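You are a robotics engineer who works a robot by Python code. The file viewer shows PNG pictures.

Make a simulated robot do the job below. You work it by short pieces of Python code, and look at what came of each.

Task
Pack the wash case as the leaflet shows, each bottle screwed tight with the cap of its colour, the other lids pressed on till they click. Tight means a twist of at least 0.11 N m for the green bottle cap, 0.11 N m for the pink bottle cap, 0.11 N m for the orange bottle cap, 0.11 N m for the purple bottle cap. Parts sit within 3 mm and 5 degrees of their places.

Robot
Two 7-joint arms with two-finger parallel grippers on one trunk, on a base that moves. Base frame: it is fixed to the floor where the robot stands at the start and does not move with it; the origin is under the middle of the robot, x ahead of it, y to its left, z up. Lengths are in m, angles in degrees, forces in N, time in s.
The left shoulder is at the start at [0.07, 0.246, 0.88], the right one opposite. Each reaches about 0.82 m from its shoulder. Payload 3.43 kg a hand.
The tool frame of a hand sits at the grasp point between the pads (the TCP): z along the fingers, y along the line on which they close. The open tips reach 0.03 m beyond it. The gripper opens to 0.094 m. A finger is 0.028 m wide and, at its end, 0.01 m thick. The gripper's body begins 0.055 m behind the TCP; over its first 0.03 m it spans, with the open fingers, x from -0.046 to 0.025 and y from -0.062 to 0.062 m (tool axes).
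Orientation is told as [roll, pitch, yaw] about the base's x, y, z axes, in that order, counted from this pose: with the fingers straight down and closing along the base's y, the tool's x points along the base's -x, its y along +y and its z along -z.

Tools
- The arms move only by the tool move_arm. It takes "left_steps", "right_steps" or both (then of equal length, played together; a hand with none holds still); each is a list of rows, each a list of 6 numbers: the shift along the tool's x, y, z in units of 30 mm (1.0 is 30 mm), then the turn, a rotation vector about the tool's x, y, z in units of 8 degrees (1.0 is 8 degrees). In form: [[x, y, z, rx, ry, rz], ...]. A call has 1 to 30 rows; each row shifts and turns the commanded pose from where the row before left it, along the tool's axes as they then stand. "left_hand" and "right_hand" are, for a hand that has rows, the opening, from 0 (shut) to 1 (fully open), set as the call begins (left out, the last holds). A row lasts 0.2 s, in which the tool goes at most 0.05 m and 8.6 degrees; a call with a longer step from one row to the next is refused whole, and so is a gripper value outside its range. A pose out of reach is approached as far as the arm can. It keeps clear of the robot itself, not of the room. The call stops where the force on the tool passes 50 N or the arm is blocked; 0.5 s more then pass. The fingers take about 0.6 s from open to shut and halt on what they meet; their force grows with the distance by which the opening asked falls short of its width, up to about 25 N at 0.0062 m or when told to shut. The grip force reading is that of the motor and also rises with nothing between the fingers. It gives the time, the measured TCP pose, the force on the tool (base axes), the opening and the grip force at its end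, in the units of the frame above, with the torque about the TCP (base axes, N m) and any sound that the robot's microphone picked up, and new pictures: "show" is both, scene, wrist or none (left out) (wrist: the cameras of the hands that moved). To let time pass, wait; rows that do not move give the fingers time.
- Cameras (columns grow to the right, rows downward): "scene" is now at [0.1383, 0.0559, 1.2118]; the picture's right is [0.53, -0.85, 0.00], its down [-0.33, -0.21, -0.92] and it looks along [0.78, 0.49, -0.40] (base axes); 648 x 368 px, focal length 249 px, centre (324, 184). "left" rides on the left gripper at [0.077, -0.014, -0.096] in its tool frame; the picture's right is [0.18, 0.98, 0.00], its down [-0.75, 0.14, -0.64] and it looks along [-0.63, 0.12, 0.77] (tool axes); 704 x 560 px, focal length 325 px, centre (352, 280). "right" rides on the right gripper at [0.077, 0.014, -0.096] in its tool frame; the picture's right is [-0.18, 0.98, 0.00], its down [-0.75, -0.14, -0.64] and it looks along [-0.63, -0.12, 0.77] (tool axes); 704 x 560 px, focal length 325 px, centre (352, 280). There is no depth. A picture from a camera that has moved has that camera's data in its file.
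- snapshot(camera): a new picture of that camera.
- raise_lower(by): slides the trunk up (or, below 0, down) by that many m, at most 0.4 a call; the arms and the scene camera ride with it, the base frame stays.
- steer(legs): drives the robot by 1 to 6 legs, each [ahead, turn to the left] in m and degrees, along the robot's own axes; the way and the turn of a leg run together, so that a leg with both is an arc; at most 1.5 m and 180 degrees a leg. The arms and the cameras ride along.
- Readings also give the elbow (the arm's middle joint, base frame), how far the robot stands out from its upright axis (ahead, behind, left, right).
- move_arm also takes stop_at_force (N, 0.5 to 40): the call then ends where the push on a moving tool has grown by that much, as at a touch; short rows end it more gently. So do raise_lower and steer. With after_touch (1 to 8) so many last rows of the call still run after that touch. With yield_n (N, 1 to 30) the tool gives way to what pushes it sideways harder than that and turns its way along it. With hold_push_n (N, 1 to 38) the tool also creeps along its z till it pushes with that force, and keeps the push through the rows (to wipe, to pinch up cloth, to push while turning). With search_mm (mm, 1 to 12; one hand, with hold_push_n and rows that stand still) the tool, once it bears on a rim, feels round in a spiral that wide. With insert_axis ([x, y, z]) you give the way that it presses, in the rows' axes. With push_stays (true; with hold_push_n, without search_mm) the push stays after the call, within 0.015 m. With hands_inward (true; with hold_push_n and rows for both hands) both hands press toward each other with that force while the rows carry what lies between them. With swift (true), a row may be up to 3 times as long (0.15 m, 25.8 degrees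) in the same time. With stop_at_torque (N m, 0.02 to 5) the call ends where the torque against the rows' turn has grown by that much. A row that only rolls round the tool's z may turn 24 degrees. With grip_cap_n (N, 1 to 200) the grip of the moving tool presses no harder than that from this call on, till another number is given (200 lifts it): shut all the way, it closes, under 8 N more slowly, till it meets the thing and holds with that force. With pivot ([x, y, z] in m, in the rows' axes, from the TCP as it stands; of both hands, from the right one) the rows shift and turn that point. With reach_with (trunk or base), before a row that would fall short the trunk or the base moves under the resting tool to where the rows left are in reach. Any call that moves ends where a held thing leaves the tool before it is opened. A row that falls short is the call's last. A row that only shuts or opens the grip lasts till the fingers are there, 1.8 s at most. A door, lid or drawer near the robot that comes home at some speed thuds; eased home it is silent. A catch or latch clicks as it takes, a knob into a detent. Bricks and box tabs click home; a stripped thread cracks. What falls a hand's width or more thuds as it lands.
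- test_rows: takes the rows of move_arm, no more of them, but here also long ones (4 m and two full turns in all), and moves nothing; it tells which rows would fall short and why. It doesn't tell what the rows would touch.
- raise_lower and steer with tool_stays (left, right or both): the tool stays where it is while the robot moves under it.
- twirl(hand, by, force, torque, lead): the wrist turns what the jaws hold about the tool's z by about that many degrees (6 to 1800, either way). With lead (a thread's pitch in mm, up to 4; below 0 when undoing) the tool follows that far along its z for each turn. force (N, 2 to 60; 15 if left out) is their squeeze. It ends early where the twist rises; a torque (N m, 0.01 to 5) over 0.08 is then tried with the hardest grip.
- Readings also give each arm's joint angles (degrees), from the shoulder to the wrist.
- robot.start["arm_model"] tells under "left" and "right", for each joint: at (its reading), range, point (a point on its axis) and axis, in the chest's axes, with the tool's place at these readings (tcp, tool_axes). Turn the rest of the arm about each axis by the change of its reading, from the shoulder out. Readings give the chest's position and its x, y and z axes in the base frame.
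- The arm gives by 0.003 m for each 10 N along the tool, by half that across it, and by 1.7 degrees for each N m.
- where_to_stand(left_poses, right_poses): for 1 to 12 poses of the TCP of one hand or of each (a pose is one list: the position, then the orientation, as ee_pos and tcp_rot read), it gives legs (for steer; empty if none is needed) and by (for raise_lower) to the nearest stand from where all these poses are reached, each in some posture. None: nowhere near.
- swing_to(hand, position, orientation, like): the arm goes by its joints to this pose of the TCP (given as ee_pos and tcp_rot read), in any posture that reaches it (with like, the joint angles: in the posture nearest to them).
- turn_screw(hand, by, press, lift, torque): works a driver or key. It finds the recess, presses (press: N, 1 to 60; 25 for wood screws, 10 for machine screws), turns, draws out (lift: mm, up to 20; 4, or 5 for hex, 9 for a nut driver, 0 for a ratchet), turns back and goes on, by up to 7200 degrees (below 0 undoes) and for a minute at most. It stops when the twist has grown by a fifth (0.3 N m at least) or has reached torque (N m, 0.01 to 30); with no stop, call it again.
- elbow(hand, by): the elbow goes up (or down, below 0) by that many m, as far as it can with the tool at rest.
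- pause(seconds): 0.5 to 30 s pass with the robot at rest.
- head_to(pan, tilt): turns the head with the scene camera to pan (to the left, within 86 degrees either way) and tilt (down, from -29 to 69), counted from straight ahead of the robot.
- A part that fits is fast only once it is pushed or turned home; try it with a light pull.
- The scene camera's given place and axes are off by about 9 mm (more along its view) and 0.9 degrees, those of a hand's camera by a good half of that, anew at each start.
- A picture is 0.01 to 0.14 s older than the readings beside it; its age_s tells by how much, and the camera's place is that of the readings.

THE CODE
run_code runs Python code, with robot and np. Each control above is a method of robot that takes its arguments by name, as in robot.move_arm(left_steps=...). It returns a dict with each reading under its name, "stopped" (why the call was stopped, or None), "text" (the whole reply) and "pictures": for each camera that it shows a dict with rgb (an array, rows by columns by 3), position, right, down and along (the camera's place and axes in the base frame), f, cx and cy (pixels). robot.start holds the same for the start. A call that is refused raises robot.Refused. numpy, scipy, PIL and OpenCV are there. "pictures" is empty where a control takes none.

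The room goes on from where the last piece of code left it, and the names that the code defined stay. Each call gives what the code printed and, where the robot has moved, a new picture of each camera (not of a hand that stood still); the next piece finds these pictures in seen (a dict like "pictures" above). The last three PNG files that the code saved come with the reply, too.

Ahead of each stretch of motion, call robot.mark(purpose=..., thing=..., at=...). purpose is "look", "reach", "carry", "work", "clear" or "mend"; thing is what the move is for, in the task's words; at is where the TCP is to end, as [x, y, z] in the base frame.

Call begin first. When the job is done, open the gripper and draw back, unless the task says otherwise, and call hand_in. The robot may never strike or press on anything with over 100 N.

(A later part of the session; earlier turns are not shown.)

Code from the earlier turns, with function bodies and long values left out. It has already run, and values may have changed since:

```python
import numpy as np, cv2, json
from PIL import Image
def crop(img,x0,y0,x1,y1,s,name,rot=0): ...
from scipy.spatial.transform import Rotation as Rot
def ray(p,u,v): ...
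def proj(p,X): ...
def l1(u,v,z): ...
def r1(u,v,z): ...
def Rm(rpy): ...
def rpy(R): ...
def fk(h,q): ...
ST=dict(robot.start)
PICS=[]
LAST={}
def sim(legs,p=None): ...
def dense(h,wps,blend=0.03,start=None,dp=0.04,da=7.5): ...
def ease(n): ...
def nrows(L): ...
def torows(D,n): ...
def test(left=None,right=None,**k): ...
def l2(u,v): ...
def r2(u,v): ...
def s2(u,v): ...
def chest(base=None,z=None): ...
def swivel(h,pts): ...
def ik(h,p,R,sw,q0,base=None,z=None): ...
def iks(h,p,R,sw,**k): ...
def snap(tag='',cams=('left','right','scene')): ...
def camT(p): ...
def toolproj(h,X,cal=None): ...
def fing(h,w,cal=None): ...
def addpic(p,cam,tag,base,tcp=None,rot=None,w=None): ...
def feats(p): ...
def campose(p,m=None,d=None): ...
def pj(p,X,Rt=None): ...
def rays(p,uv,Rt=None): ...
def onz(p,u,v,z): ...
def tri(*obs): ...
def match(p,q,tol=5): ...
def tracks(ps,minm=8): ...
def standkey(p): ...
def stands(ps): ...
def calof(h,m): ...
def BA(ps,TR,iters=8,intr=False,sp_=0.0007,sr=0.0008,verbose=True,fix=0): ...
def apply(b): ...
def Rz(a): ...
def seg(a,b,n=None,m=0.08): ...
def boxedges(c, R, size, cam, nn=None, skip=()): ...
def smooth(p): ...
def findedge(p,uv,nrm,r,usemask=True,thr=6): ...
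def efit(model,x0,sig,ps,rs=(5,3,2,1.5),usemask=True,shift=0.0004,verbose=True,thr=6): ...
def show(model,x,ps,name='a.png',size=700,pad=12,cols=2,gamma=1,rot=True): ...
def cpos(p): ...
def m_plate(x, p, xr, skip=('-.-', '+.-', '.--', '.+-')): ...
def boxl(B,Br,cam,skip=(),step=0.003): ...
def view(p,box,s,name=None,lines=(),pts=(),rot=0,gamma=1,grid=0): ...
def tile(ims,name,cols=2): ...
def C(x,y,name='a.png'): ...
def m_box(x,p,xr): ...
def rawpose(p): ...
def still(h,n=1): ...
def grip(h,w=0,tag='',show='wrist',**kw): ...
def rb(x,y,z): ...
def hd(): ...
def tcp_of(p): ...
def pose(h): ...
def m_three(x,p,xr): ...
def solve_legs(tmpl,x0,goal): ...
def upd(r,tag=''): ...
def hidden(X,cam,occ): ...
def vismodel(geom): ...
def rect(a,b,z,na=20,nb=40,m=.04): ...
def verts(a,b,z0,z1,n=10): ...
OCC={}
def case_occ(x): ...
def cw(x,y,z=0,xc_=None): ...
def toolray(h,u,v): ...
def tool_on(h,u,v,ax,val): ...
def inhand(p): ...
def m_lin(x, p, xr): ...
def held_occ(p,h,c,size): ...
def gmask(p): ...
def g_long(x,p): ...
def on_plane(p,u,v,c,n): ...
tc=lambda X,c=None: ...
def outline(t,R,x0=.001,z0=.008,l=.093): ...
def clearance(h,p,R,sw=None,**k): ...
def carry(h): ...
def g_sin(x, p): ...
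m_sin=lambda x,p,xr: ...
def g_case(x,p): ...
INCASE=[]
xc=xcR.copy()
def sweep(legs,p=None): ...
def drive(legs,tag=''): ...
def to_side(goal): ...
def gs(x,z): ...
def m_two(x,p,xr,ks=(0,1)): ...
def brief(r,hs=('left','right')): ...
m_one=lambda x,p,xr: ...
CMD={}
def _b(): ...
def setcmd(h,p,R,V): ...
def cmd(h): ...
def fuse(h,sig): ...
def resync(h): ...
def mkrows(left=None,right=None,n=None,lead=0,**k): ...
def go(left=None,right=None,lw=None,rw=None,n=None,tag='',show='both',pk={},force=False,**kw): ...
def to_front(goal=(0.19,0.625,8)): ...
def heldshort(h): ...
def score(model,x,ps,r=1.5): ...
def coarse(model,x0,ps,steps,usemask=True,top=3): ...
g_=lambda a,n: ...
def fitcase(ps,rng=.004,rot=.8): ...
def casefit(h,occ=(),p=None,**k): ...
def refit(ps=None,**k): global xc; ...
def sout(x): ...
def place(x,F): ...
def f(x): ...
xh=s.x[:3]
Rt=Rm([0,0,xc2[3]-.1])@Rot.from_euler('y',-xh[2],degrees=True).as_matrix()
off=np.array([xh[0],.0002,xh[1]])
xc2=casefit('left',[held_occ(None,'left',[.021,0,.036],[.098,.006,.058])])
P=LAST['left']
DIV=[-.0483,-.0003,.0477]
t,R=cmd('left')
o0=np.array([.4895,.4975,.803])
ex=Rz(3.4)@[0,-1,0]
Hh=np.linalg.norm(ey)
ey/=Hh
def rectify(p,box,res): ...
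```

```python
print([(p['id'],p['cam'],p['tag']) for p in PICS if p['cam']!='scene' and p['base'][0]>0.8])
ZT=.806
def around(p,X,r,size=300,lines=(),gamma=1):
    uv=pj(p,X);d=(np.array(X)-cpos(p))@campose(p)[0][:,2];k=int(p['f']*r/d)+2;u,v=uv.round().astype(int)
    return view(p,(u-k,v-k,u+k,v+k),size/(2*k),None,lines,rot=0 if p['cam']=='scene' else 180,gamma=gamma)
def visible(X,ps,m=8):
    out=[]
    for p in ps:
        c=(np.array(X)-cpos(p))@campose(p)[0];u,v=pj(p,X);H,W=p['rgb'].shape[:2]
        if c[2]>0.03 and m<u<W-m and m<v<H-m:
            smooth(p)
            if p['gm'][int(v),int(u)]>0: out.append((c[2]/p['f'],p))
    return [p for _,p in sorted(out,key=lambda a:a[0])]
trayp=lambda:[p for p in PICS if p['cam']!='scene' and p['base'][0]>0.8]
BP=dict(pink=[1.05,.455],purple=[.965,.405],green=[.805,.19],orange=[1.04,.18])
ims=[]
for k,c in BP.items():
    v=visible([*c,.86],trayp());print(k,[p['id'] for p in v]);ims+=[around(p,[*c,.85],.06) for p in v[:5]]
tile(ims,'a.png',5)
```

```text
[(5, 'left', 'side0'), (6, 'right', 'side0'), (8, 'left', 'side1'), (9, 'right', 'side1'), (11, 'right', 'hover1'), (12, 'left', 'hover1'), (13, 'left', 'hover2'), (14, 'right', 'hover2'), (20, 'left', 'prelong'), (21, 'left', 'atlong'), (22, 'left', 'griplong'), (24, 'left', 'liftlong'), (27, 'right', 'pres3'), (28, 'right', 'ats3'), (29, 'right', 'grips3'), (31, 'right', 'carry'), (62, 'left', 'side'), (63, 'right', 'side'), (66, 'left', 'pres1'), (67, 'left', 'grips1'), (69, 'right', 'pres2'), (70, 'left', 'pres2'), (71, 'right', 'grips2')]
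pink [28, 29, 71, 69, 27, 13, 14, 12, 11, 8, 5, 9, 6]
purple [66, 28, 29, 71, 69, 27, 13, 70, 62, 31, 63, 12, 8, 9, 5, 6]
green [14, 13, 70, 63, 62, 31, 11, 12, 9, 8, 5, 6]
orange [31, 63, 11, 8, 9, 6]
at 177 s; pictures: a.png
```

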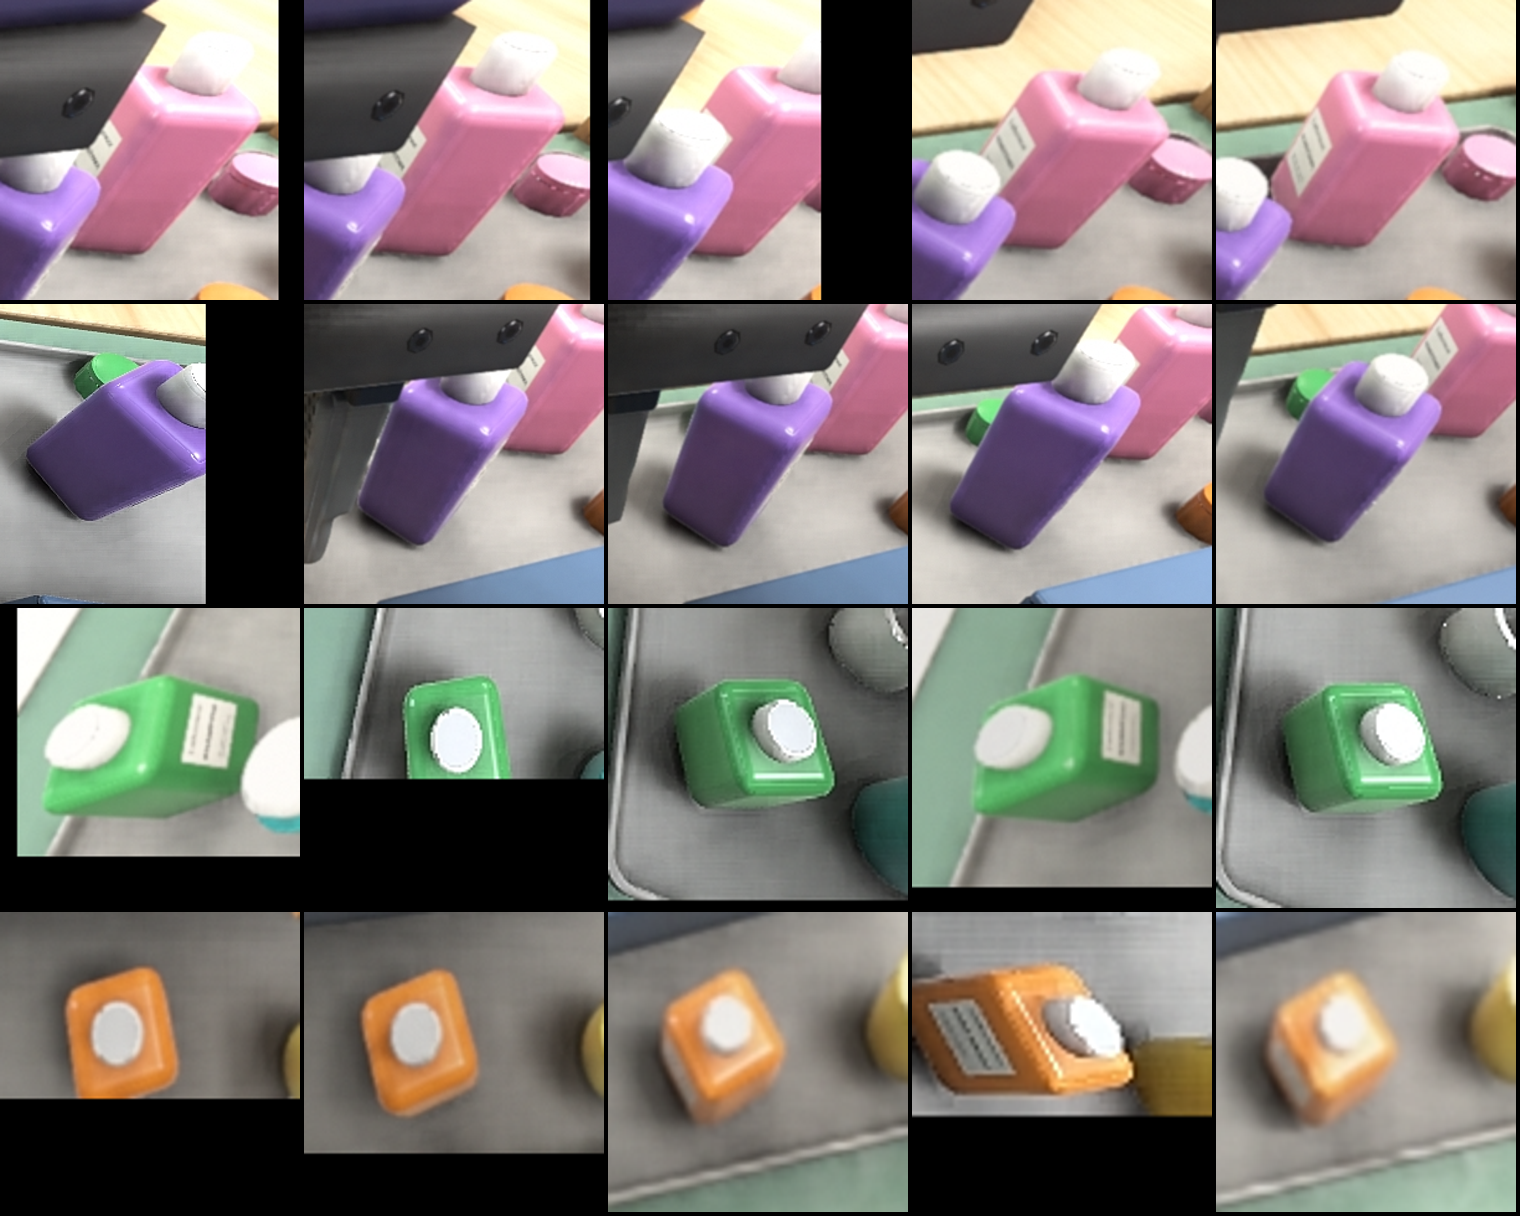

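```python
def tangent(a,b,r,cam,side,n=12,m=.08):
    e=(b-a)/np.linalg.norm(b-a);w=a-cam;w=w-e*(w@e);D=np.linalg.norm(w);w=w/D;s=min(r/D,.99);nn=side*np.cross(e,w)*np.sqrt(1-s*s)-s*w
    return seg(a,b,n,m)+r*nn
def circ(c,R,r,n=48,a0=0,a1=360):
    a=np.radians(np.linspace(a0,a1,n));return c+np.c_[r*np.cos(a),r*np.sin(a),0*a]@R.T
def rbox_sil(B,Br,cam):
    # B=(centre,R,size,r)
    import itertools
    out=[];S=np.array(list(itertools.product((-1,1),repeat=3)),float)
    cor=lambda B:B[0]+(S*(np.array(B[2])/2-B[3]))@B[1].T
    Cr,Cn=cor(Br),cor(B)
    for i in range(8):
        for j in range(i+1,8):
            if np.abs(S[i]-S[j]).sum()!=2: continue
            d=(Cr-cam)@np.cross(Cr[j]-Cr[i],Cr[i]-cam);d[[i,j]]=0
            if d.max()<=0 or d.min()>=0: out.append(tangent(Cn[i],Cn[j],B[3],cam,1 if d.max()<=0 else -1,n=max(5,int(np.linalg.norm(Cr[i]-Cr[j])/.0025)),m=.02))
    return out
def runs_vis(Lr,L,cam,occ):
    out=[]
    for lr,l in zip(Lr,L):
        v=np.r_[False,~hidden(lr,cam,occ),False];e=np.flatnonzero(v[1:]!=v[:-1])
        for a,b in zip(e[::2],e[1::2]):
            a+=a>0;b-=b<len(l)
            if b-a>=3: out.append(l[a:b])
    return out
def frame(x):
    # x[0:3] base centre, x[3] yaw, x[4:6] tilts
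    return np.array(x[:3]),Rot.from_euler('zxy',[x[3],x[4],x[5]],degrees=True).as_matrix()
def cyl_lines(c,R,r,z0,z1,cam,bottom=True,top=True):
    a,b=c+R[:,2]*z0,c+R[:,2]*z1;n=max(5,int((z1-z0)/.002))
    return [tangent(a,b,r,cam,s,n) for s in(-1,1)]+([circ(b,R,r)] if top else [])+([circ(a,R,r)] if bottom else [])
def cyl_occ(c,R,r,z0,z1): return ('cyl',c+R[:,2]*(z0+z1)/2,R,(r,z1-z0))
_VC={}
def cached_vis(key,Lr_f,L,cam):
    if key not in _VC:
        if len(_VC)>500: _VC.clear()
        Lr,occ=Lr_f();runs=[]
        for i,l in enumerate(Lr):
            v=np.r_[False,~hidden(l,cam,occ),False];e=np.flatnonzero(v[1:]!=v[:-1])
            for a,b in zip(e[::2],e[1::2]):
                a+=a>0;b-=b<len(l)
                if b-a>=3: runs.append((i,a,b))
        _VC[key]=runs
    return [L[i][a:b] for i,a,b in _VC[key]]
def m_bot(x,p,xr):
    # 6 pose, W, D, H, r, neck r, neck h
    cam=cpos(p)
    def B(x): c,R=frame(x);return (c+R[:,2]*x[8]/2,R,[x[6],x[7],x[8]],x[9])
    def lines(x): c,R=frame(x);return rbox_sil(B(x),B(xr),cam)+cyl_lines(c,R,x[10],x[8],x[8]+x[11],cam)
    def ref(): c,R=frame(xr);return lines(xr),[cyl_occ(c,R,xr[10],xr[8],xr[8]+xr[11])]+OCC.get(p['id'],[])
    return cached_vis(('bot',p['id'],tuple(xr),len(OCC.get(p['id'],[]))),ref,lines(x),cam)
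nk=dict(pink=tri(C(1125,65),C(1415,68),C(520,48)),purple=tri(C(1397,371),C(1100,355)),green=tri(C(85,738),C(457,740),C(790,730),C(1008,737),C(1396,734)),orange=tri(C(116,1034),C(415,1035),C(728,1025),C(1092,1027)));print(nk)
BV=dict(pink=[27,13,14,12,11],purple=[66,27,13,14,70,62,31,63],green=[14,70,63,62,31,11,12],orange=[31,63,14,11,12,8,9])
BOT={}
for k,yaw in dict(pink=175,purple=-40,green=20,orange=200).items():
    ps_=[PICS[i] for i in BV[k]];x0=np.r_[nk[k][0][:2],ZT,yaw,0,0,.037,.037,nk[k][0][2]-ZT-.012,.004,.009,.012]
    x0=max([np.r_[x0[:3],yaw+d,x0[4:]] for d in range(-44,45,4)],key=lambda x:score(m_bot,x,ps_,2.5))
    BOT[k]=efit(m_bot,x0,[.002,.002,.002,5,1e-5,1e-5,.003,.003,.003,.001,.001,.002],ps_,rs=(4,3,2,1.5))
tile([around(PICS[i],BOT[k][:3]+[0,0,.045],.06,370,[pj(PICS[i],l) for l in m_bot(BOT[k],PICS[i],BOT[k])]) for k in BV for i in BV[k][:4]],'a.png',4)
```

```text
{'pink': (array([1.048 , 0.4552, 0.89  ]), [[1.0, -0.1], [-0.7, -0.3], [-0.3, 0.5]]), 'purple': (array([0.9635, 0.4138, 0.8878]), [[1.2, 0.5], [-1.7, -0.5]]), 'green': (array([0.8045, 0.1936, 0.8872]), [[-0.8, 0.9], [1.7, -1.3], [-0.3, -0.9], [-0.7, 0.7], [-0.6, 0.6]]), 'orange': (array([1.0276, 0.186 , 0.8907]), [[0.4, 0.5], [-0.2, 0.8], [-0.1, -0.0], [-0.3, -0.7]])}
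fit [  1.0502   0.4563   0.8054 164.1194   0.       0.       0.0382   0.0367   0.0716   0.0055   0.0094   0.0141] 
  sd [0.0003 0.0004 0.0006 0.5782 0.     0.     0.0003 0.0005 0.0004 0.0006 0.0001 0.0002] 
  n/med [(133, 0.27), (167, 0.25), (148, 0.22), (162, 0.16), (157, 0.25)]
fit [  0.9618   0.4113   0.8053 -51.7577   0.       0.       0.038    0.0374   0.0714   0.0048   0.0093   0.0138] 
  sd [0.0002 0.0003 0.0006 0.2336 0.     0.     0.0002 0.0004 0.0004 0.0007 0.0001 0.0001] 
  n/med [(111, 0.24), (91, 0.36), (163, 0.29), (26, 0.21), (127, 0.28), (156, 0.34), (159, 0.22), (153, 0.21)]
fit [ 0.8041  0.1935  0.8045 22.6785 -0.     -0.      0.0379  0.0378  0.0729  0.0065  0.0092  0.0136] 
  sd [0.0002 0.0002 0.0005 0.3075 0.     0.     0.0004 0.0002 0.0004 0.0005 0.0001 0.0003] 
  n/med [(138, 0.21), (165, 0.36), (143, 0.15), (164, 0.32), (143, 0.19), (155, 0.4), (165, 0.35)]
fit [  1.0276   0.1867   0.8072 200.2286  -0.       0.       0.0391   0.0385   0.0711   0.0061   0.0093   0.0137] 
  sd [0.0002 0.0002 0.0007 0.3221 0.     0.     0.0002 0.0002 0.0007 0.0006 0.0001 0.0006] 
  n/med [(138, 0.19), (168, 0.22), (109, 0.23), (164, 0.17), (95, 0.32), (161, 0.19), (170, 0.36)]
at 177 s; pictures: a.png
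```

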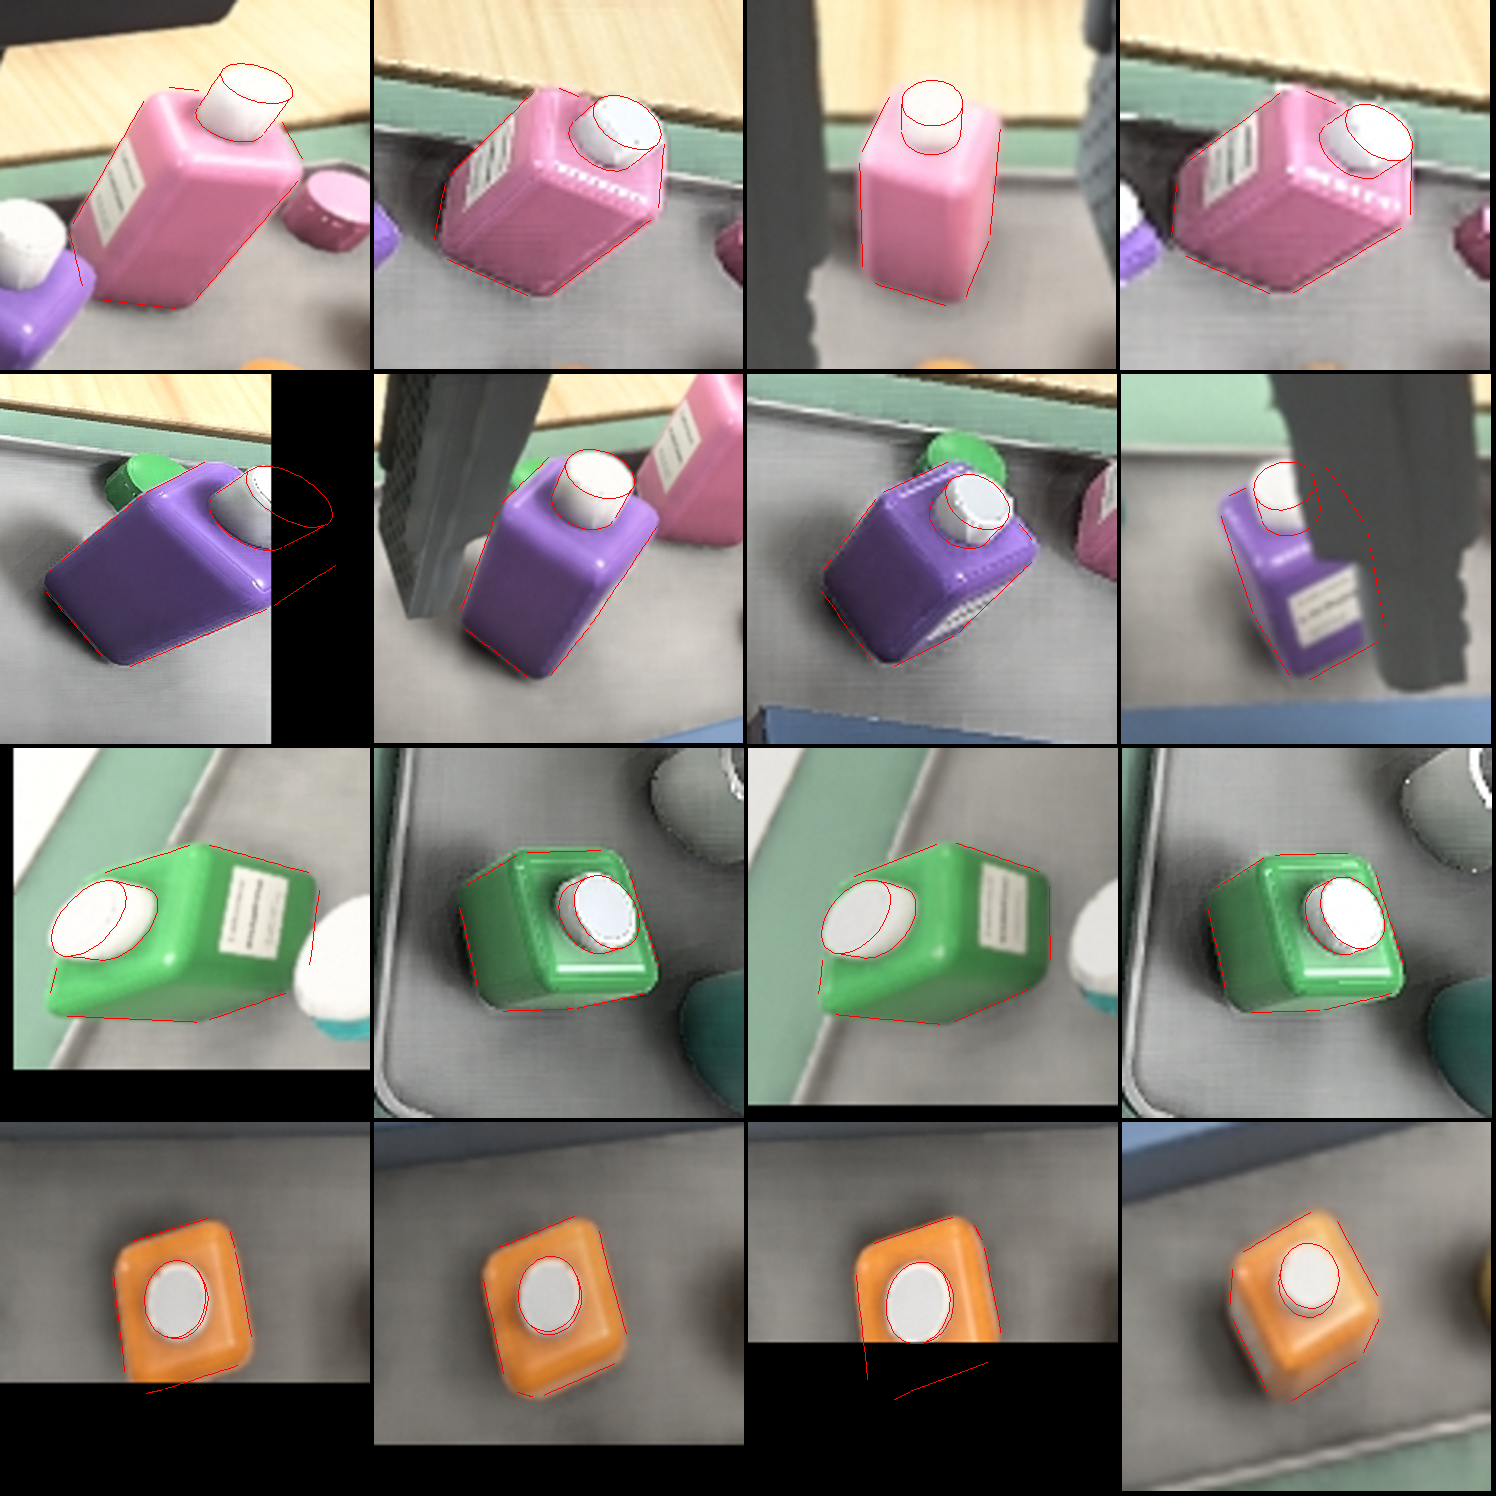

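```python
BD=[.038,.038,.072,.0055,.0093,.0138]
def to_side(goal):
    h=hd()
    drive(solve_legs(lambda x:[[0,-126-h],[.33,36],[x[0],0],[x[2],98],[x[1],0]],[.25,.2,.55],[0.62,-0.30,8]),'way')
    return drive(solve_legs(lambda x:[[x[0],x[1]],[0,x[2]]],[.35,5,85],goal),'side')
print(clearance('left',[*BOT['purple'][:2],.893],[0,0,38],base=(1.0,-.228,80)),clearance('right',[*BOT['pink'][:2],.893],[0,0,74],base=(1.0,-.228,106)))
robot.mark(purpose="reach",thing="purple bottle",at=[*BOT['purple'][:2],.893])
r=to_side((1.0,-.23,80));snap('side')
for h in('left','right'): fuse(h,1.)
b=BOT['purple'];ya=b[3]+90
r=go([(np.r_[b[:2]+[-.03,-.04],1.10],[0,0,ya+8]),(np.r_[b[:2],1.0],[0,0,ya]),(np.r_[b[:2],.945],)],lw=.062,tag='prepurple')
def botfit(x0,ps,rng=.004,sig=(.003,.003,.0005,3,1e-5,1e-5),**k):
    x0=np.r_[x0[:6],BD];x=coarse(m_bot,x0,ps,{0:g_(rng,13),1:g_(rng,13),3:g_(4,5)},**k)
    x=efit(m_bot,x,list(sig)+[1e-6]*6,ps,rs=(2.5,2,1.5),shift=1e-6 if len(ps)==1 else .0006,verbose=False,**k);print('bottle',x[:6],'score',round(score(m_bot,x,ps),2));return x
P=LAST['left'];bp=botfit(np.r_[b[:2],.8053,b[3:6]],[P]);show(m_bot,bp,[P],size=700)
```

```text
(np.float64(0.15), 'upper', 33, array([104.,   6.,  31.,  58., -22., -65.,   3.]), np.float64(0.0)) (np.float64(0.328), 'hand', 38, array([100.,  16.,  34.,  52., -25., -70.,  69.]), np.float64(0.0))
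legs [[0.0, -134.6], [0.33, 36.0], [0.315, 0.0], [0.563, 98.0], [0.154, 0.0]] clear 0.322 [0.455 0.815] ymin -0.325 boiler 0.06
t 192.4 stopped:  base [0.5829, -0.3095, 5.7]
  extra {'cut short': 'leg 4'}
['cut short: leg 4']
legs [[0.425, 10.182], [0.0, 64.118]] clear 0.299 [1.05  0.065] ymin -0.307 boiler 0.986
t 198.0 stopped:  base [1.0063, -0.2275, 80.4]
t 200.7 stopped:  base [1.0063, -0.2275, 80.3]
  left [0.9632, 0.4131, 0.9463] [0.0, 0.1, 38.4] F [-0.6, 0.0, 0.1] M [-0.03, -0.02, -0.03] w 0.0613 g 0.0 elb [0.7867, 0.1622, 1.282] q [109, 10, 36, 62, -24, -72, 7]
bottle [  0.9616   0.412    0.8052 -53.7699   0.       0.    ] score 0.65
at 201 s; pictures: scene, right, left, a.png
```

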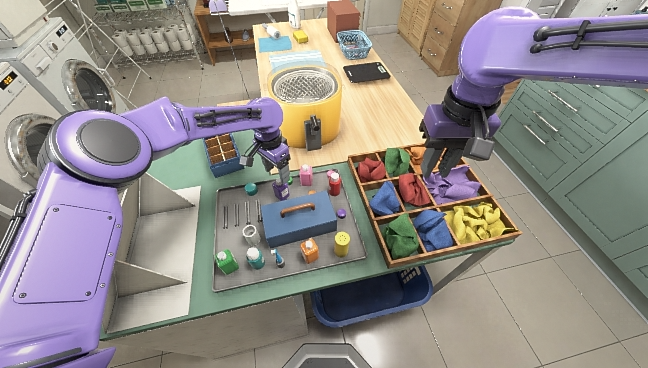

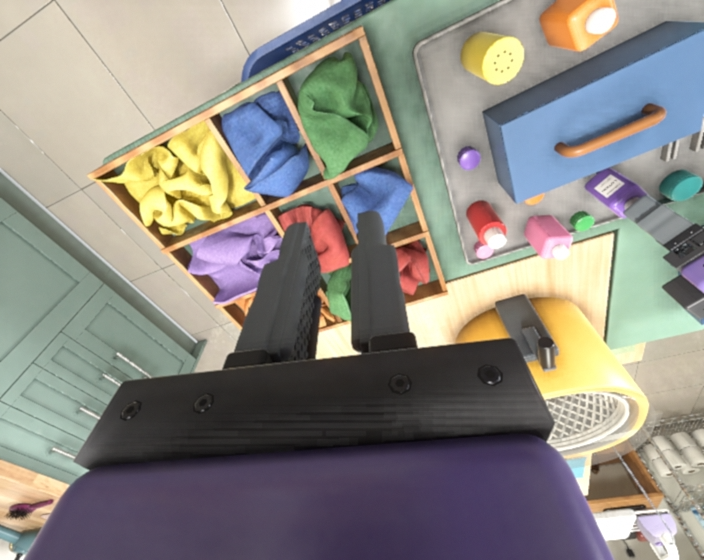

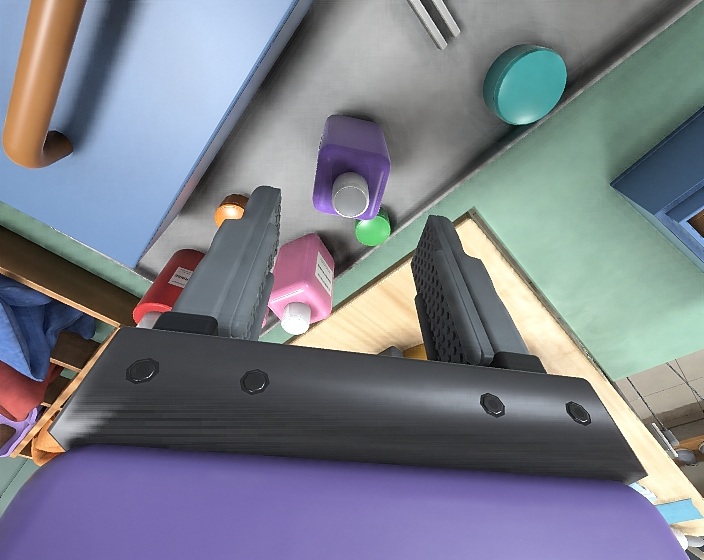

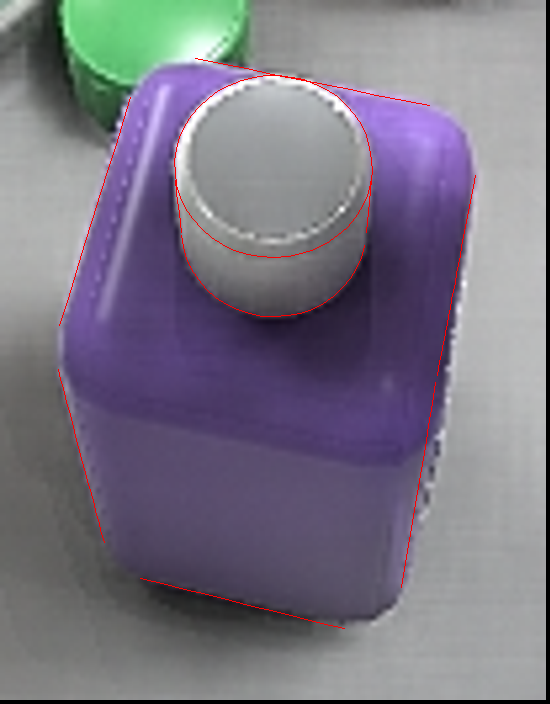

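```python
def pick(h,g,R,tag,w=0,**kw):
    go(**{h:[(g,R)]},tag='at'+tag,show='none',pk=dict(dp=.025));return grip(h,w,'grip'+tag,**kw)
g=np.r_[bp[:2],.893];r=pick('left',g,[0,0,37.5],'purple')
robot.mark(purpose="carry",thing="purple bottle",at=list(carry('left')[0]))
r=go([(g+[0,0,.11],),(g+[-.03,-.06,.24],[0,0,55]),carry('left')],tag='carrypurple',show='wrist')
b=BOT['pink'];ya=b[3]-90
robot.mark(purpose="reach",thing="pink bottle",at=[*b[:2],.893])
drive([[0,25]],'turn')
r=go(right=[(np.r_[b[:2]+[.01,-.04],1.07],[0,0,ya+6]),(np.r_[b[:2],1.0],[0,0,ya]),(np.r_[b[:2],.945],)],rw=.062,tag='prepink')
P=LAST['right'];bp=botfit(np.r_[b[:2],.8053,b[3:6]],[P]);show(m_bot,bp,[P],size=600)
```

```text
t 201.9 stopped:  base [1.0063, -0.2275, 80.3]
  left [0.9602, 0.4123, 0.8927] [-0.2, 0.1, 37.5] F [-0.7, -0.1, -0.8] M [-0.01, -0.03, 0.02] w 0.0613 g 0.0 elb [0.7968, 0.1721, 1.2485] q [102, 9, 35, 58, -26, -67, 4]
t 203.0 stopped:  base [1.0063, -0.2275, 80.3]
  left [0.9597, 0.4121, 0.8912] [0.1, 0.0, 37.4] F [-0.3, 0.4, 0.0] M [-0.01, 0.04, 0.03] w 0.0385 g 25.1 elb [0.7968, 0.1721, 1.2485] q [102, 8, 35, 58, -27, -66, 4]
  extra {'left_mean force': [0.08, 0.1, 0.12]}
t 206.2 stopped:  base [1.0063, -0.2275, 80.3]
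  left [0.864, 0.2445, 1.1689] [-0.3, -0.1, 80.0] F [0.8, -1.2, -1.1] M [-0.02, 0.01, 0.01] w 0.0385 g 24.3 elb [0.6665, -0.0087, 1.4576] q [167, 27, 22, 112, -9, -81, 54]
legs [[0, 25]] clear 0.296 [1.05  0.065] ymin -0.228 boiler 0.882
t 208.3 stopped:  base [1.008, -0.2252, 104.4]
t 210.8 stopped:  base [1.008, -0.2252, 104.4]
  right [1.0441, 0.4559, 0.9425] [0.2, 0.3, 74.4] F [0.0, 0.2, -0.9] M [-0.01, 0.03, -0.01] w 0.0621 g 0.1 elb [1.1874, 0.1876, 1.2758] q [108, 9, 25, 53, -10, -72, 66]
bottle [  1.0502   0.4565   0.8049 165.873    0.       0.    ] score 0.57
at 211 s; pictures: scene, right, left, a.png
```

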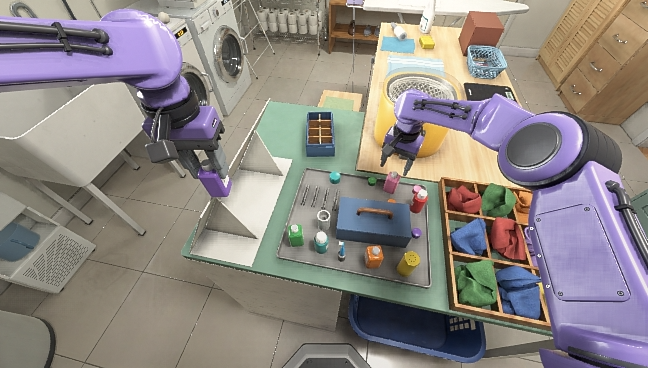

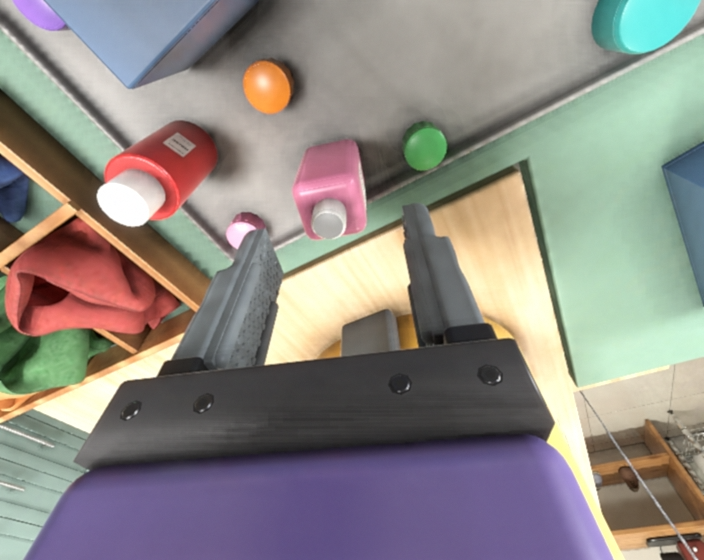

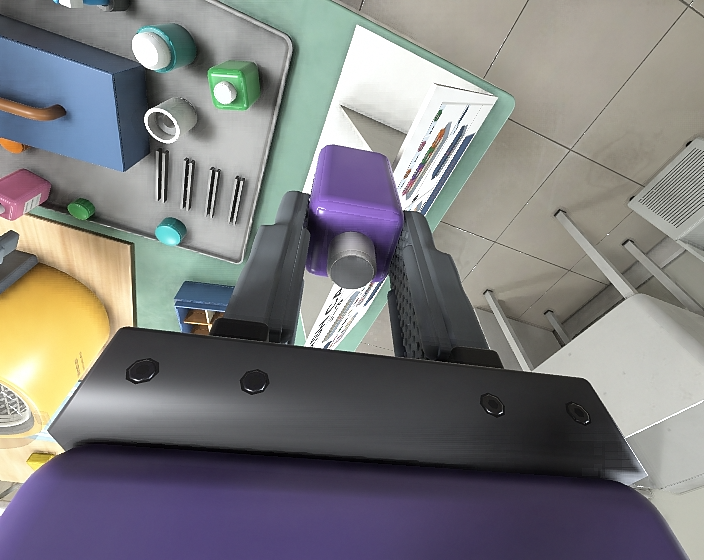

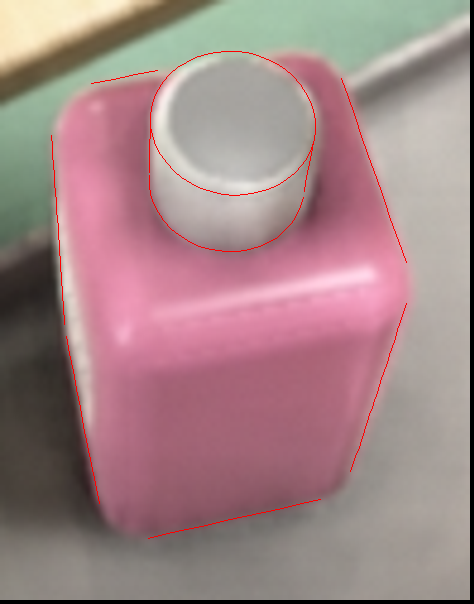

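```python
print(cmd('right')[0],pose('right')[0],ST['chest position'],ST['chest axes'])
CMD['right']=(*CMD['right'][:2],9.);fuse('right',2.)
g=np.r_[bp[:2],.893]
r=go(right=[(g+[0,0,.03],[0,0,75.3]),(g,)],tag='atpink',show='wrist',pk=dict(dp=.02))
print(pose('right')[0]-g)
```

```text
[1.0487 0.4561 0.9446] [1.0436 0.4555 0.9434] [1.0058, -0.2248, 1.2075] [[-0.2555, 0.9668, -0.0002], [-0.9668, -0.2555, -0.0001], [-0.0002, 0.0002, 1.0]]
t 212.2 stopped:  base [1.008, -0.2252, 104.4]
  right [1.0495, 0.457, 0.8929] [-0.5, 0.0, 75.5] F [-1.2, 0.7, -0.1] M [0.04, -0.03, 0.0] w 0.0621 g 0.0 elb [1.1822, 0.1916, 1.2387] q [102, 8, 24, 49, -11, -68, 62]
[-0.0003  0.0002  0.0002]
at 212 s; pictures: scene, right
```

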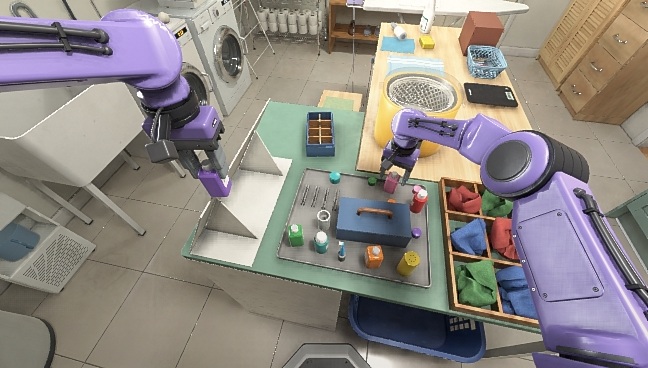

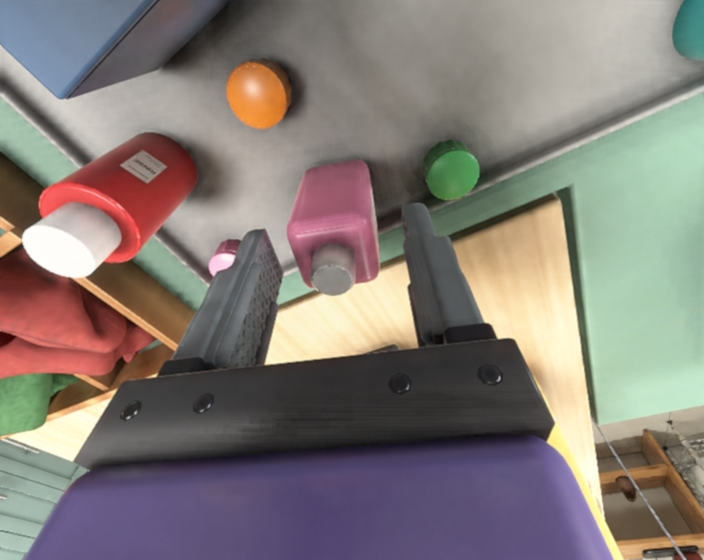

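```python
def carry(h,z=1.20): return (rb(.45,.22 if h=='left' else -.2,z),[0,0,hd()])
def after_drive():
    snap('stand')
    for h in('left','right'): CMD[h]=(*CMD[h][:2],9.);fuse(h,1.)
r=grip('right',0,'grippink')
robot.mark(purpose="carry",thing="pink bottle and purple bottle",at=list(carry('right')[0]))
resync('left')
r=go([carry('left')],[(g+[0,0,.11],),(g+[0,-.06,.24],[0,0,90]),carry('right')],tag='carrypink')
r=to_front();after_drive();refit()
def heldbot(h,x0=None,p=None):
    Q=inhand(p or LAST[h])
    def mk(x): return x
    x0=np.r_[0,0,.0875,90,180,0,BD] if x0 is None else x0
    x=coarse(m_bot,x0,[Q],{0:g_(.003,13),1:g_(.001,5),2:g_(.005,11)},usemask=False)
    x=efit(m_bot,x,[.002,.0005,.002,.7,.5,1]+[1e-6]*6,[Q],rs=(2.5,2,1.5),shift=1e-6,usemask=False,verbose=False);print(h,'in hand',x[:6],'score',round(score(m_bot,x,[Q]),2));return x
HB={h:heldbot(h) for h in('left','right')}
tile([around(inhand(LAST[h]),[0,0,.04],.04,600,[pj(inhand(LAST[h]),l) for l in m_bot(HB[h],inhand(LAST[h]),HB[h])]) for h in HB],'a.png')
```

```text
t 213.6 stopped:  base [1.008, -0.2252, 104.4]
  right [1.0495, 0.4567, 0.8931] [-0.4, -0.1, 75.5] F [-0.1, 0.4, -0.2] M [0.0, 0.01, 0.01] w 0.0381 g 25.1 elb [1.1814, 0.19, 1.241] q [102, 8, 23, 49, -11, -68, 62]
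  extra {'right_mean force': [-0.18, -0.12, 0.06]}
t 216.9 stopped:  base [1.008, -0.2252, 104.4]
  left [0.682, 0.1569, 1.2013] [-0.2, -0.2, 104.4] F [0.7, -0.1, -0.7] M [0.02, 0.02, 0.0] w 0.0385 g 25.2 elb [0.6175, -0.1631, 1.4627] q [167, 25, 23, 106, -4, -87, 54]
  right [1.09, 0.2598, 1.2015] [0.2, -0.2, 104.5] F [-0.7, 0.5, -0.7] M [-0.01, -0.01, -0.01] w 0.0381 g 25.7 elb [1.3315, 0.0354, 1.4457] q [163, 31, 31, 107, -9, -91, 63]
legs [[0.0, 85.6], [0.567, 0.0], [0.52, -100.0], [0.43, 0.0]] clear 0.293 [1.05  0.065] ymin -0.328 boiler 0.054
t 230.7 stopped:  base [0.1054, 0.4059, 88.8]
  extra {'cut short': 'leg 3'}
['cut short: leg 3']
legs [[0.127, 0.0], [0.134, -80.8]] clear 0.326 [0.455 0.815] ymin 0.412 boiler 0.791
t 235.9 stopped:  base [0.1885, 0.6216, 8.4]
case [ 0.7505  0.6494  0.8598 15.9752] score 0.65
left in hand [ -0.0003   0.0002   0.0867  90.3545 180.0476  -0.3009] score 0.53
right in hand [ -0.0009   0.0002   0.0925  90.1082 179.9235  -0.2831] score 0.46
at 236 s; pictures: scene, right, left, a.png
```

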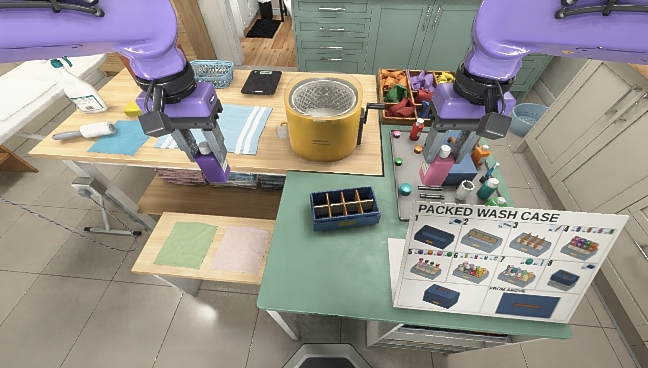

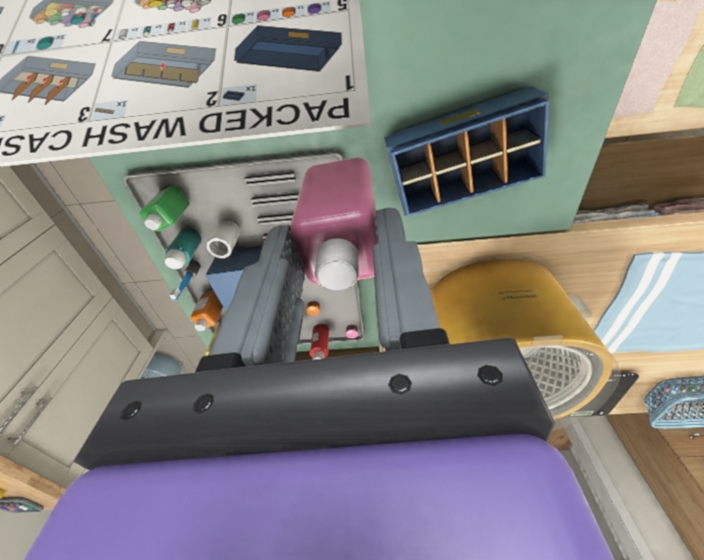

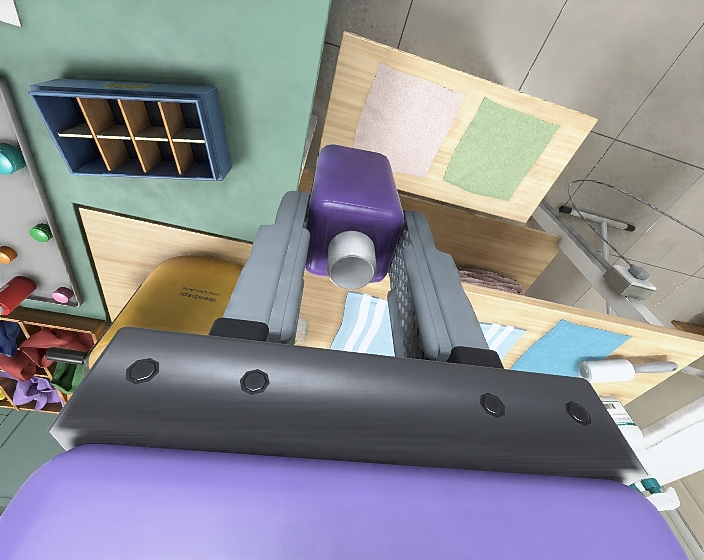

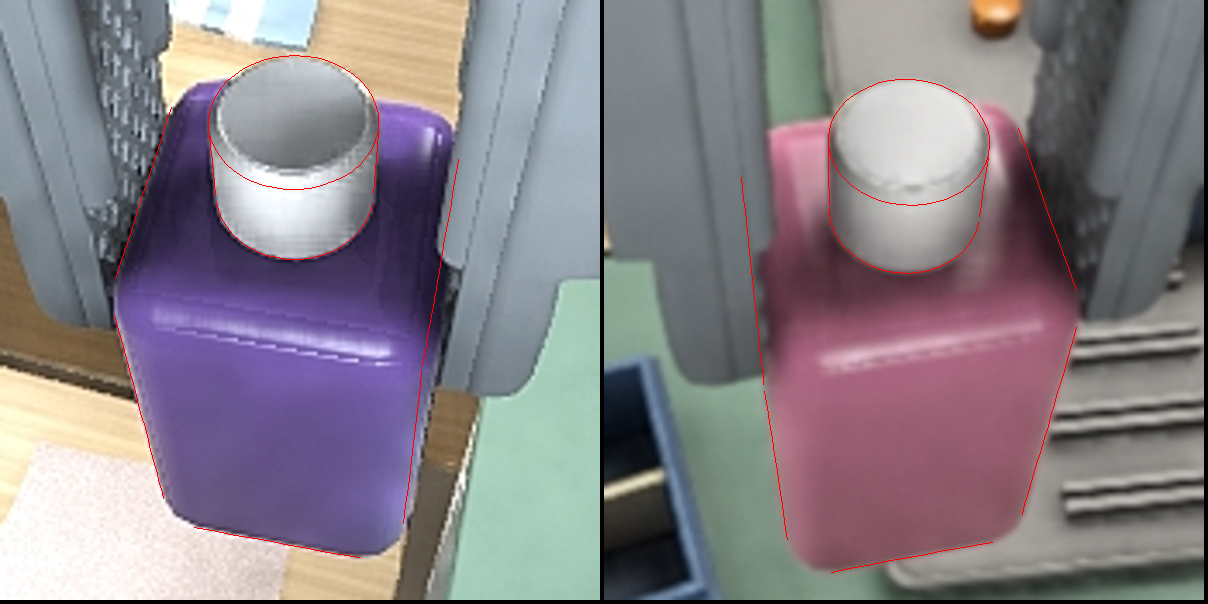

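```python
for p in PICS:
    if p['cam']=='right' and p['tag'] in('grippink','carrypink','stand') and p['t']>213: print(p['id'],p['tag'],p['t'],end=' ');heldbot('right',p=p)
for p in PICS:
    if p['cam']=='left' and p['tag'] in('grippurple','carrypurple','carrypink','stand') and p['t']>202: print(p['id'],p['tag'],p['t'],end=' ');heldbot('left',p=p)
```

```text
104 grippink 213.6 right in hand [ -0.0012   0.0007   0.0892  89.7165 179.7184  -0.2417] score 0.42
106 carrypink 216.9 right in hand [ -0.0008  -0.0004   0.0878  89.961  180.4329  -0.6093] score 0.45
111 stand 235.9 right in hand [ -0.0009   0.0002   0.0925  90.1082 179.9235  -0.2831] score 0.46
98 grippurple 203.0 left in hand [ -0.0001  -0.0008   0.086   89.4021 180.6307  -0.6704] score 0.5
99 carrypurple 206.2 left in hand [ -0.0007   0.0008   0.0882  90.5596 179.8683  -0.0628] score 0.49
107 carrypink 216.9 left in hand [ -0.001    0.0007   0.0894  90.3379 180.1909   0.5254] score 0.49
110 stand 235.9 left in hand [ -0.0003   0.0002   0.0867  90.3545 180.0476  -0.3009] score 0.53
at 236 s; pictures: none, as the robot has not moved
```

```python
tile([view(PICS[i],(280,145,400,300),4,grid=10) for i in(104,106,111)]+[view(PICS[i],(295,135,415,300),4,grid=10) for i in(98,107,110)],'a.png',3)
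```

```text
at 236 s; pictures: a.png
```

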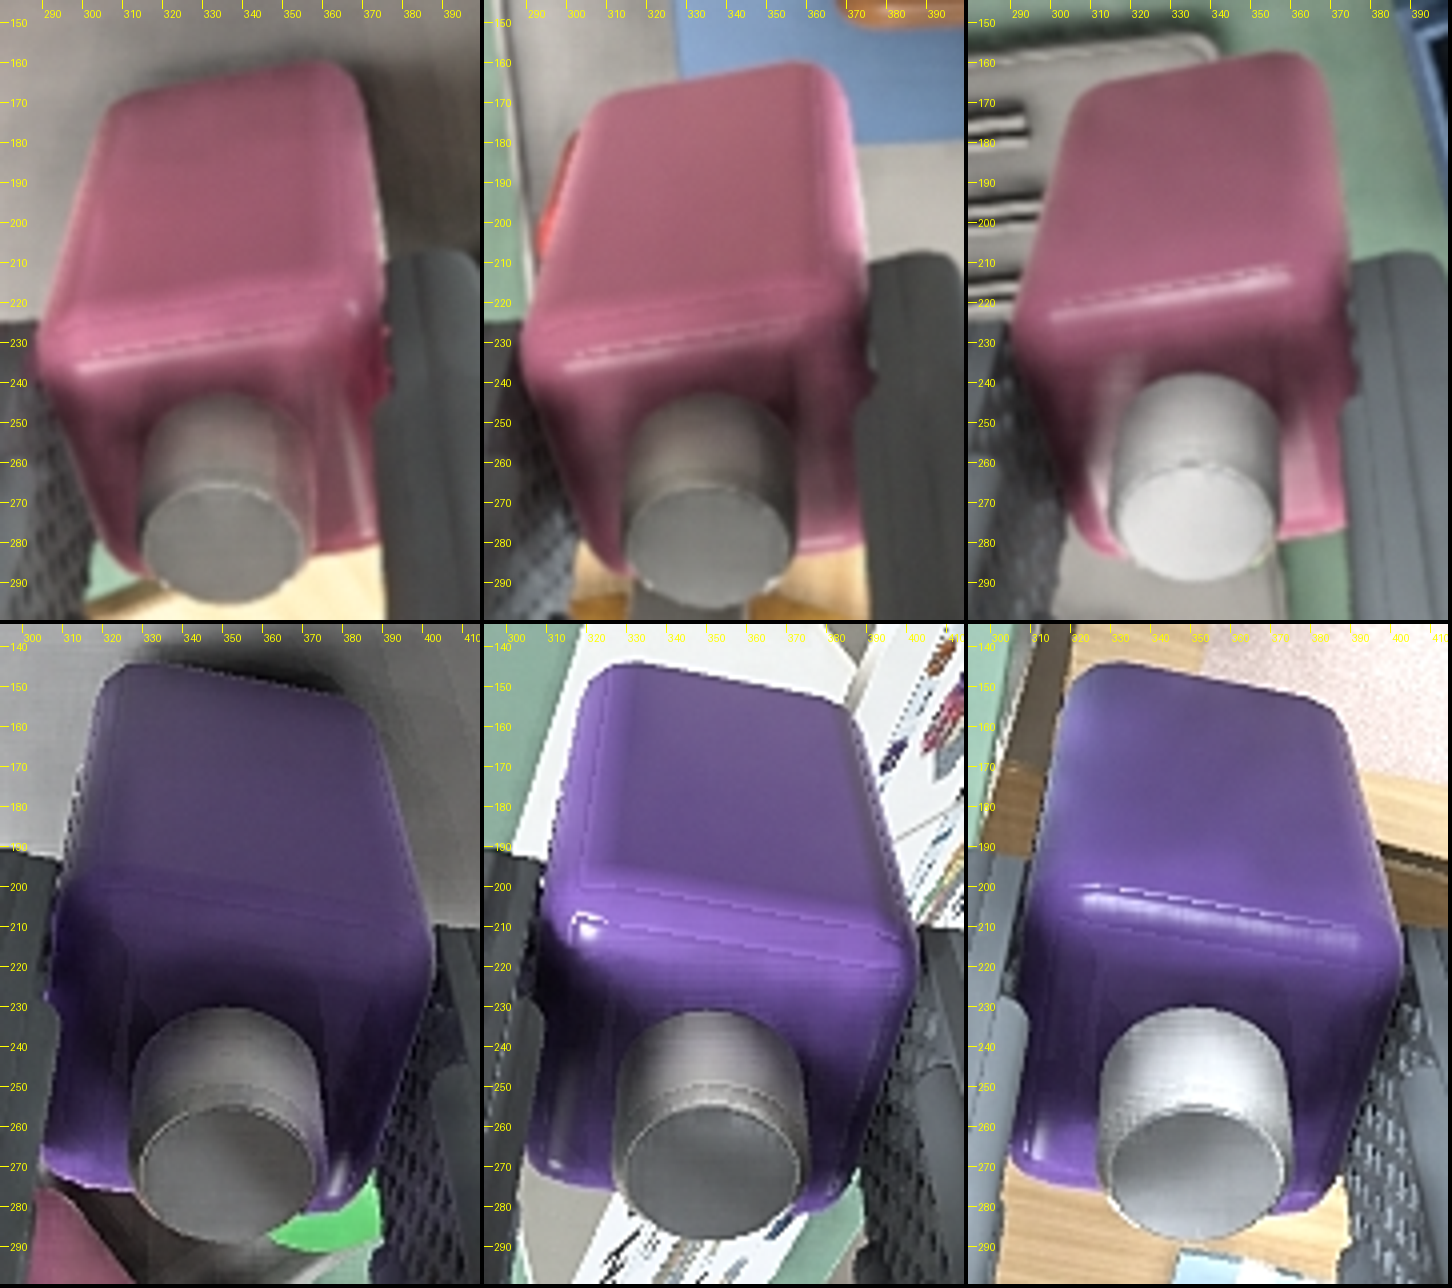

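```python
def g_case(x,p):
    c=x[:3];R=Rz(x[3]);Wl,Ll,Wi,Li,Wo,Lo,hl,H,hf=x[4:13];zt=-.006
    L=rect(Wl,Ll,0)+rect(Wi,Li,0)+rect(Wo,Lo,-hl)+rect(Wo,Lo,-H)+verts(Wo,Lo,-H,-hl)
    ys=[-.093]+sorted(DIV)+[.093]
    L+=[seg([s*.0015,a+.003,zt],[s*.0015,b-.003,zt],14) for s in(-1,1) for a,b in zip(ys[:-1],ys[1:])]
    L+=[seg([k*.003,y+s*.0015,zt],[k*.03,y+s*.0015,zt],9) for s in(-1,1) for k in(-1,1) for y in DIV]
    occ=[('box',c+R@[0,0,-.031],R,[.003,.188,.05])]+[('box',c+R@[0,y,-.031],R,[.091,.003,.05]) for y in DIV]
    return [c+l@R.T for l in L],case_occ(x)+OCC.get(p['id'],[])+occ+[(o[0],c+R@o[1],R@o[2],o[3]) for o in INCASE]
m_case=vismodel(g_case);refit()
CELL=dict(pink=(.024,.072),purple=(.024,.0237),green=(.024,-.0243),orange=(.024,-.072),tube=(-.024,.072),teal=(-.024,.0237),red=(-.024,-.0243),yellow=(-.024,-.072))
robot.mark(purpose="carry",thing="pink bottle",at=list(cw(*CELL['pink'],.036)))
ya=xc[3]+90
r=go(right=[(cw(.0,.0,.29),[0,0,ya-35]),(cw(*CELL['pink'],.17),[0,0,ya]),(cw(*CELL['pink'],.112),)],tag='hoverpink')
def bot_occ(h): return [held_occ(None,h,[0,0,.055],[.04,.04,.08]),held_occ(None,h,[0,0,.01],[.02,.02,.03])]
def checkbot(h,k):
    P=LAST[h];hb=heldbot(h);x=casefit(h,bot_occ(h));t,R=tcp_of(P);print('bottle foot rel cell',(tc(t+R@hb[:3],x)-[*CELL[k],0])*1e3)
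    view(P,(150,0,560,350),3,'a.png',[pj(P,l) for l in m_case(x,P,x)]+[pj(inhand(P),l) for l in m_bot(hb,inhand(P),hb)],rot=180,gamma=.7);return hb,x
hb,xc2=checkbot('right','pink')
```

```text
case [ 0.7505  0.6494  0.8597 15.9696] score 0.65
t 239.8 stopped:  base [0.1885, 0.6215, 8.4]
  right [0.7542, 0.7231, 0.9711] [-0.2, -0.1, 106.3] F [-0.3, 0.0, -1.1] M [0.0, 0.0, 0.02] w 0.0381 g 25.2 elb [0.5711, 0.4582, 1.2615] q [104, -1, 58, 60, -37, -83, -22]
right in hand [  0.0004   0.0008   0.0904  90.3266 179.8165  -0.0234] score 0.43
case [ 0.7494  0.6489  0.8611 16.024 ] score 0.32 tcp in case [ 24.8815  70.6657 110.5287] cmd [ 25.116   71.6758 110.6038] rot rel [-0.172  -0.1116 90.1877]
bottle foot rel cell [ 0.3874 -1.5514 20.0799]
at 240 s; pictures: scene, right, a.png
```

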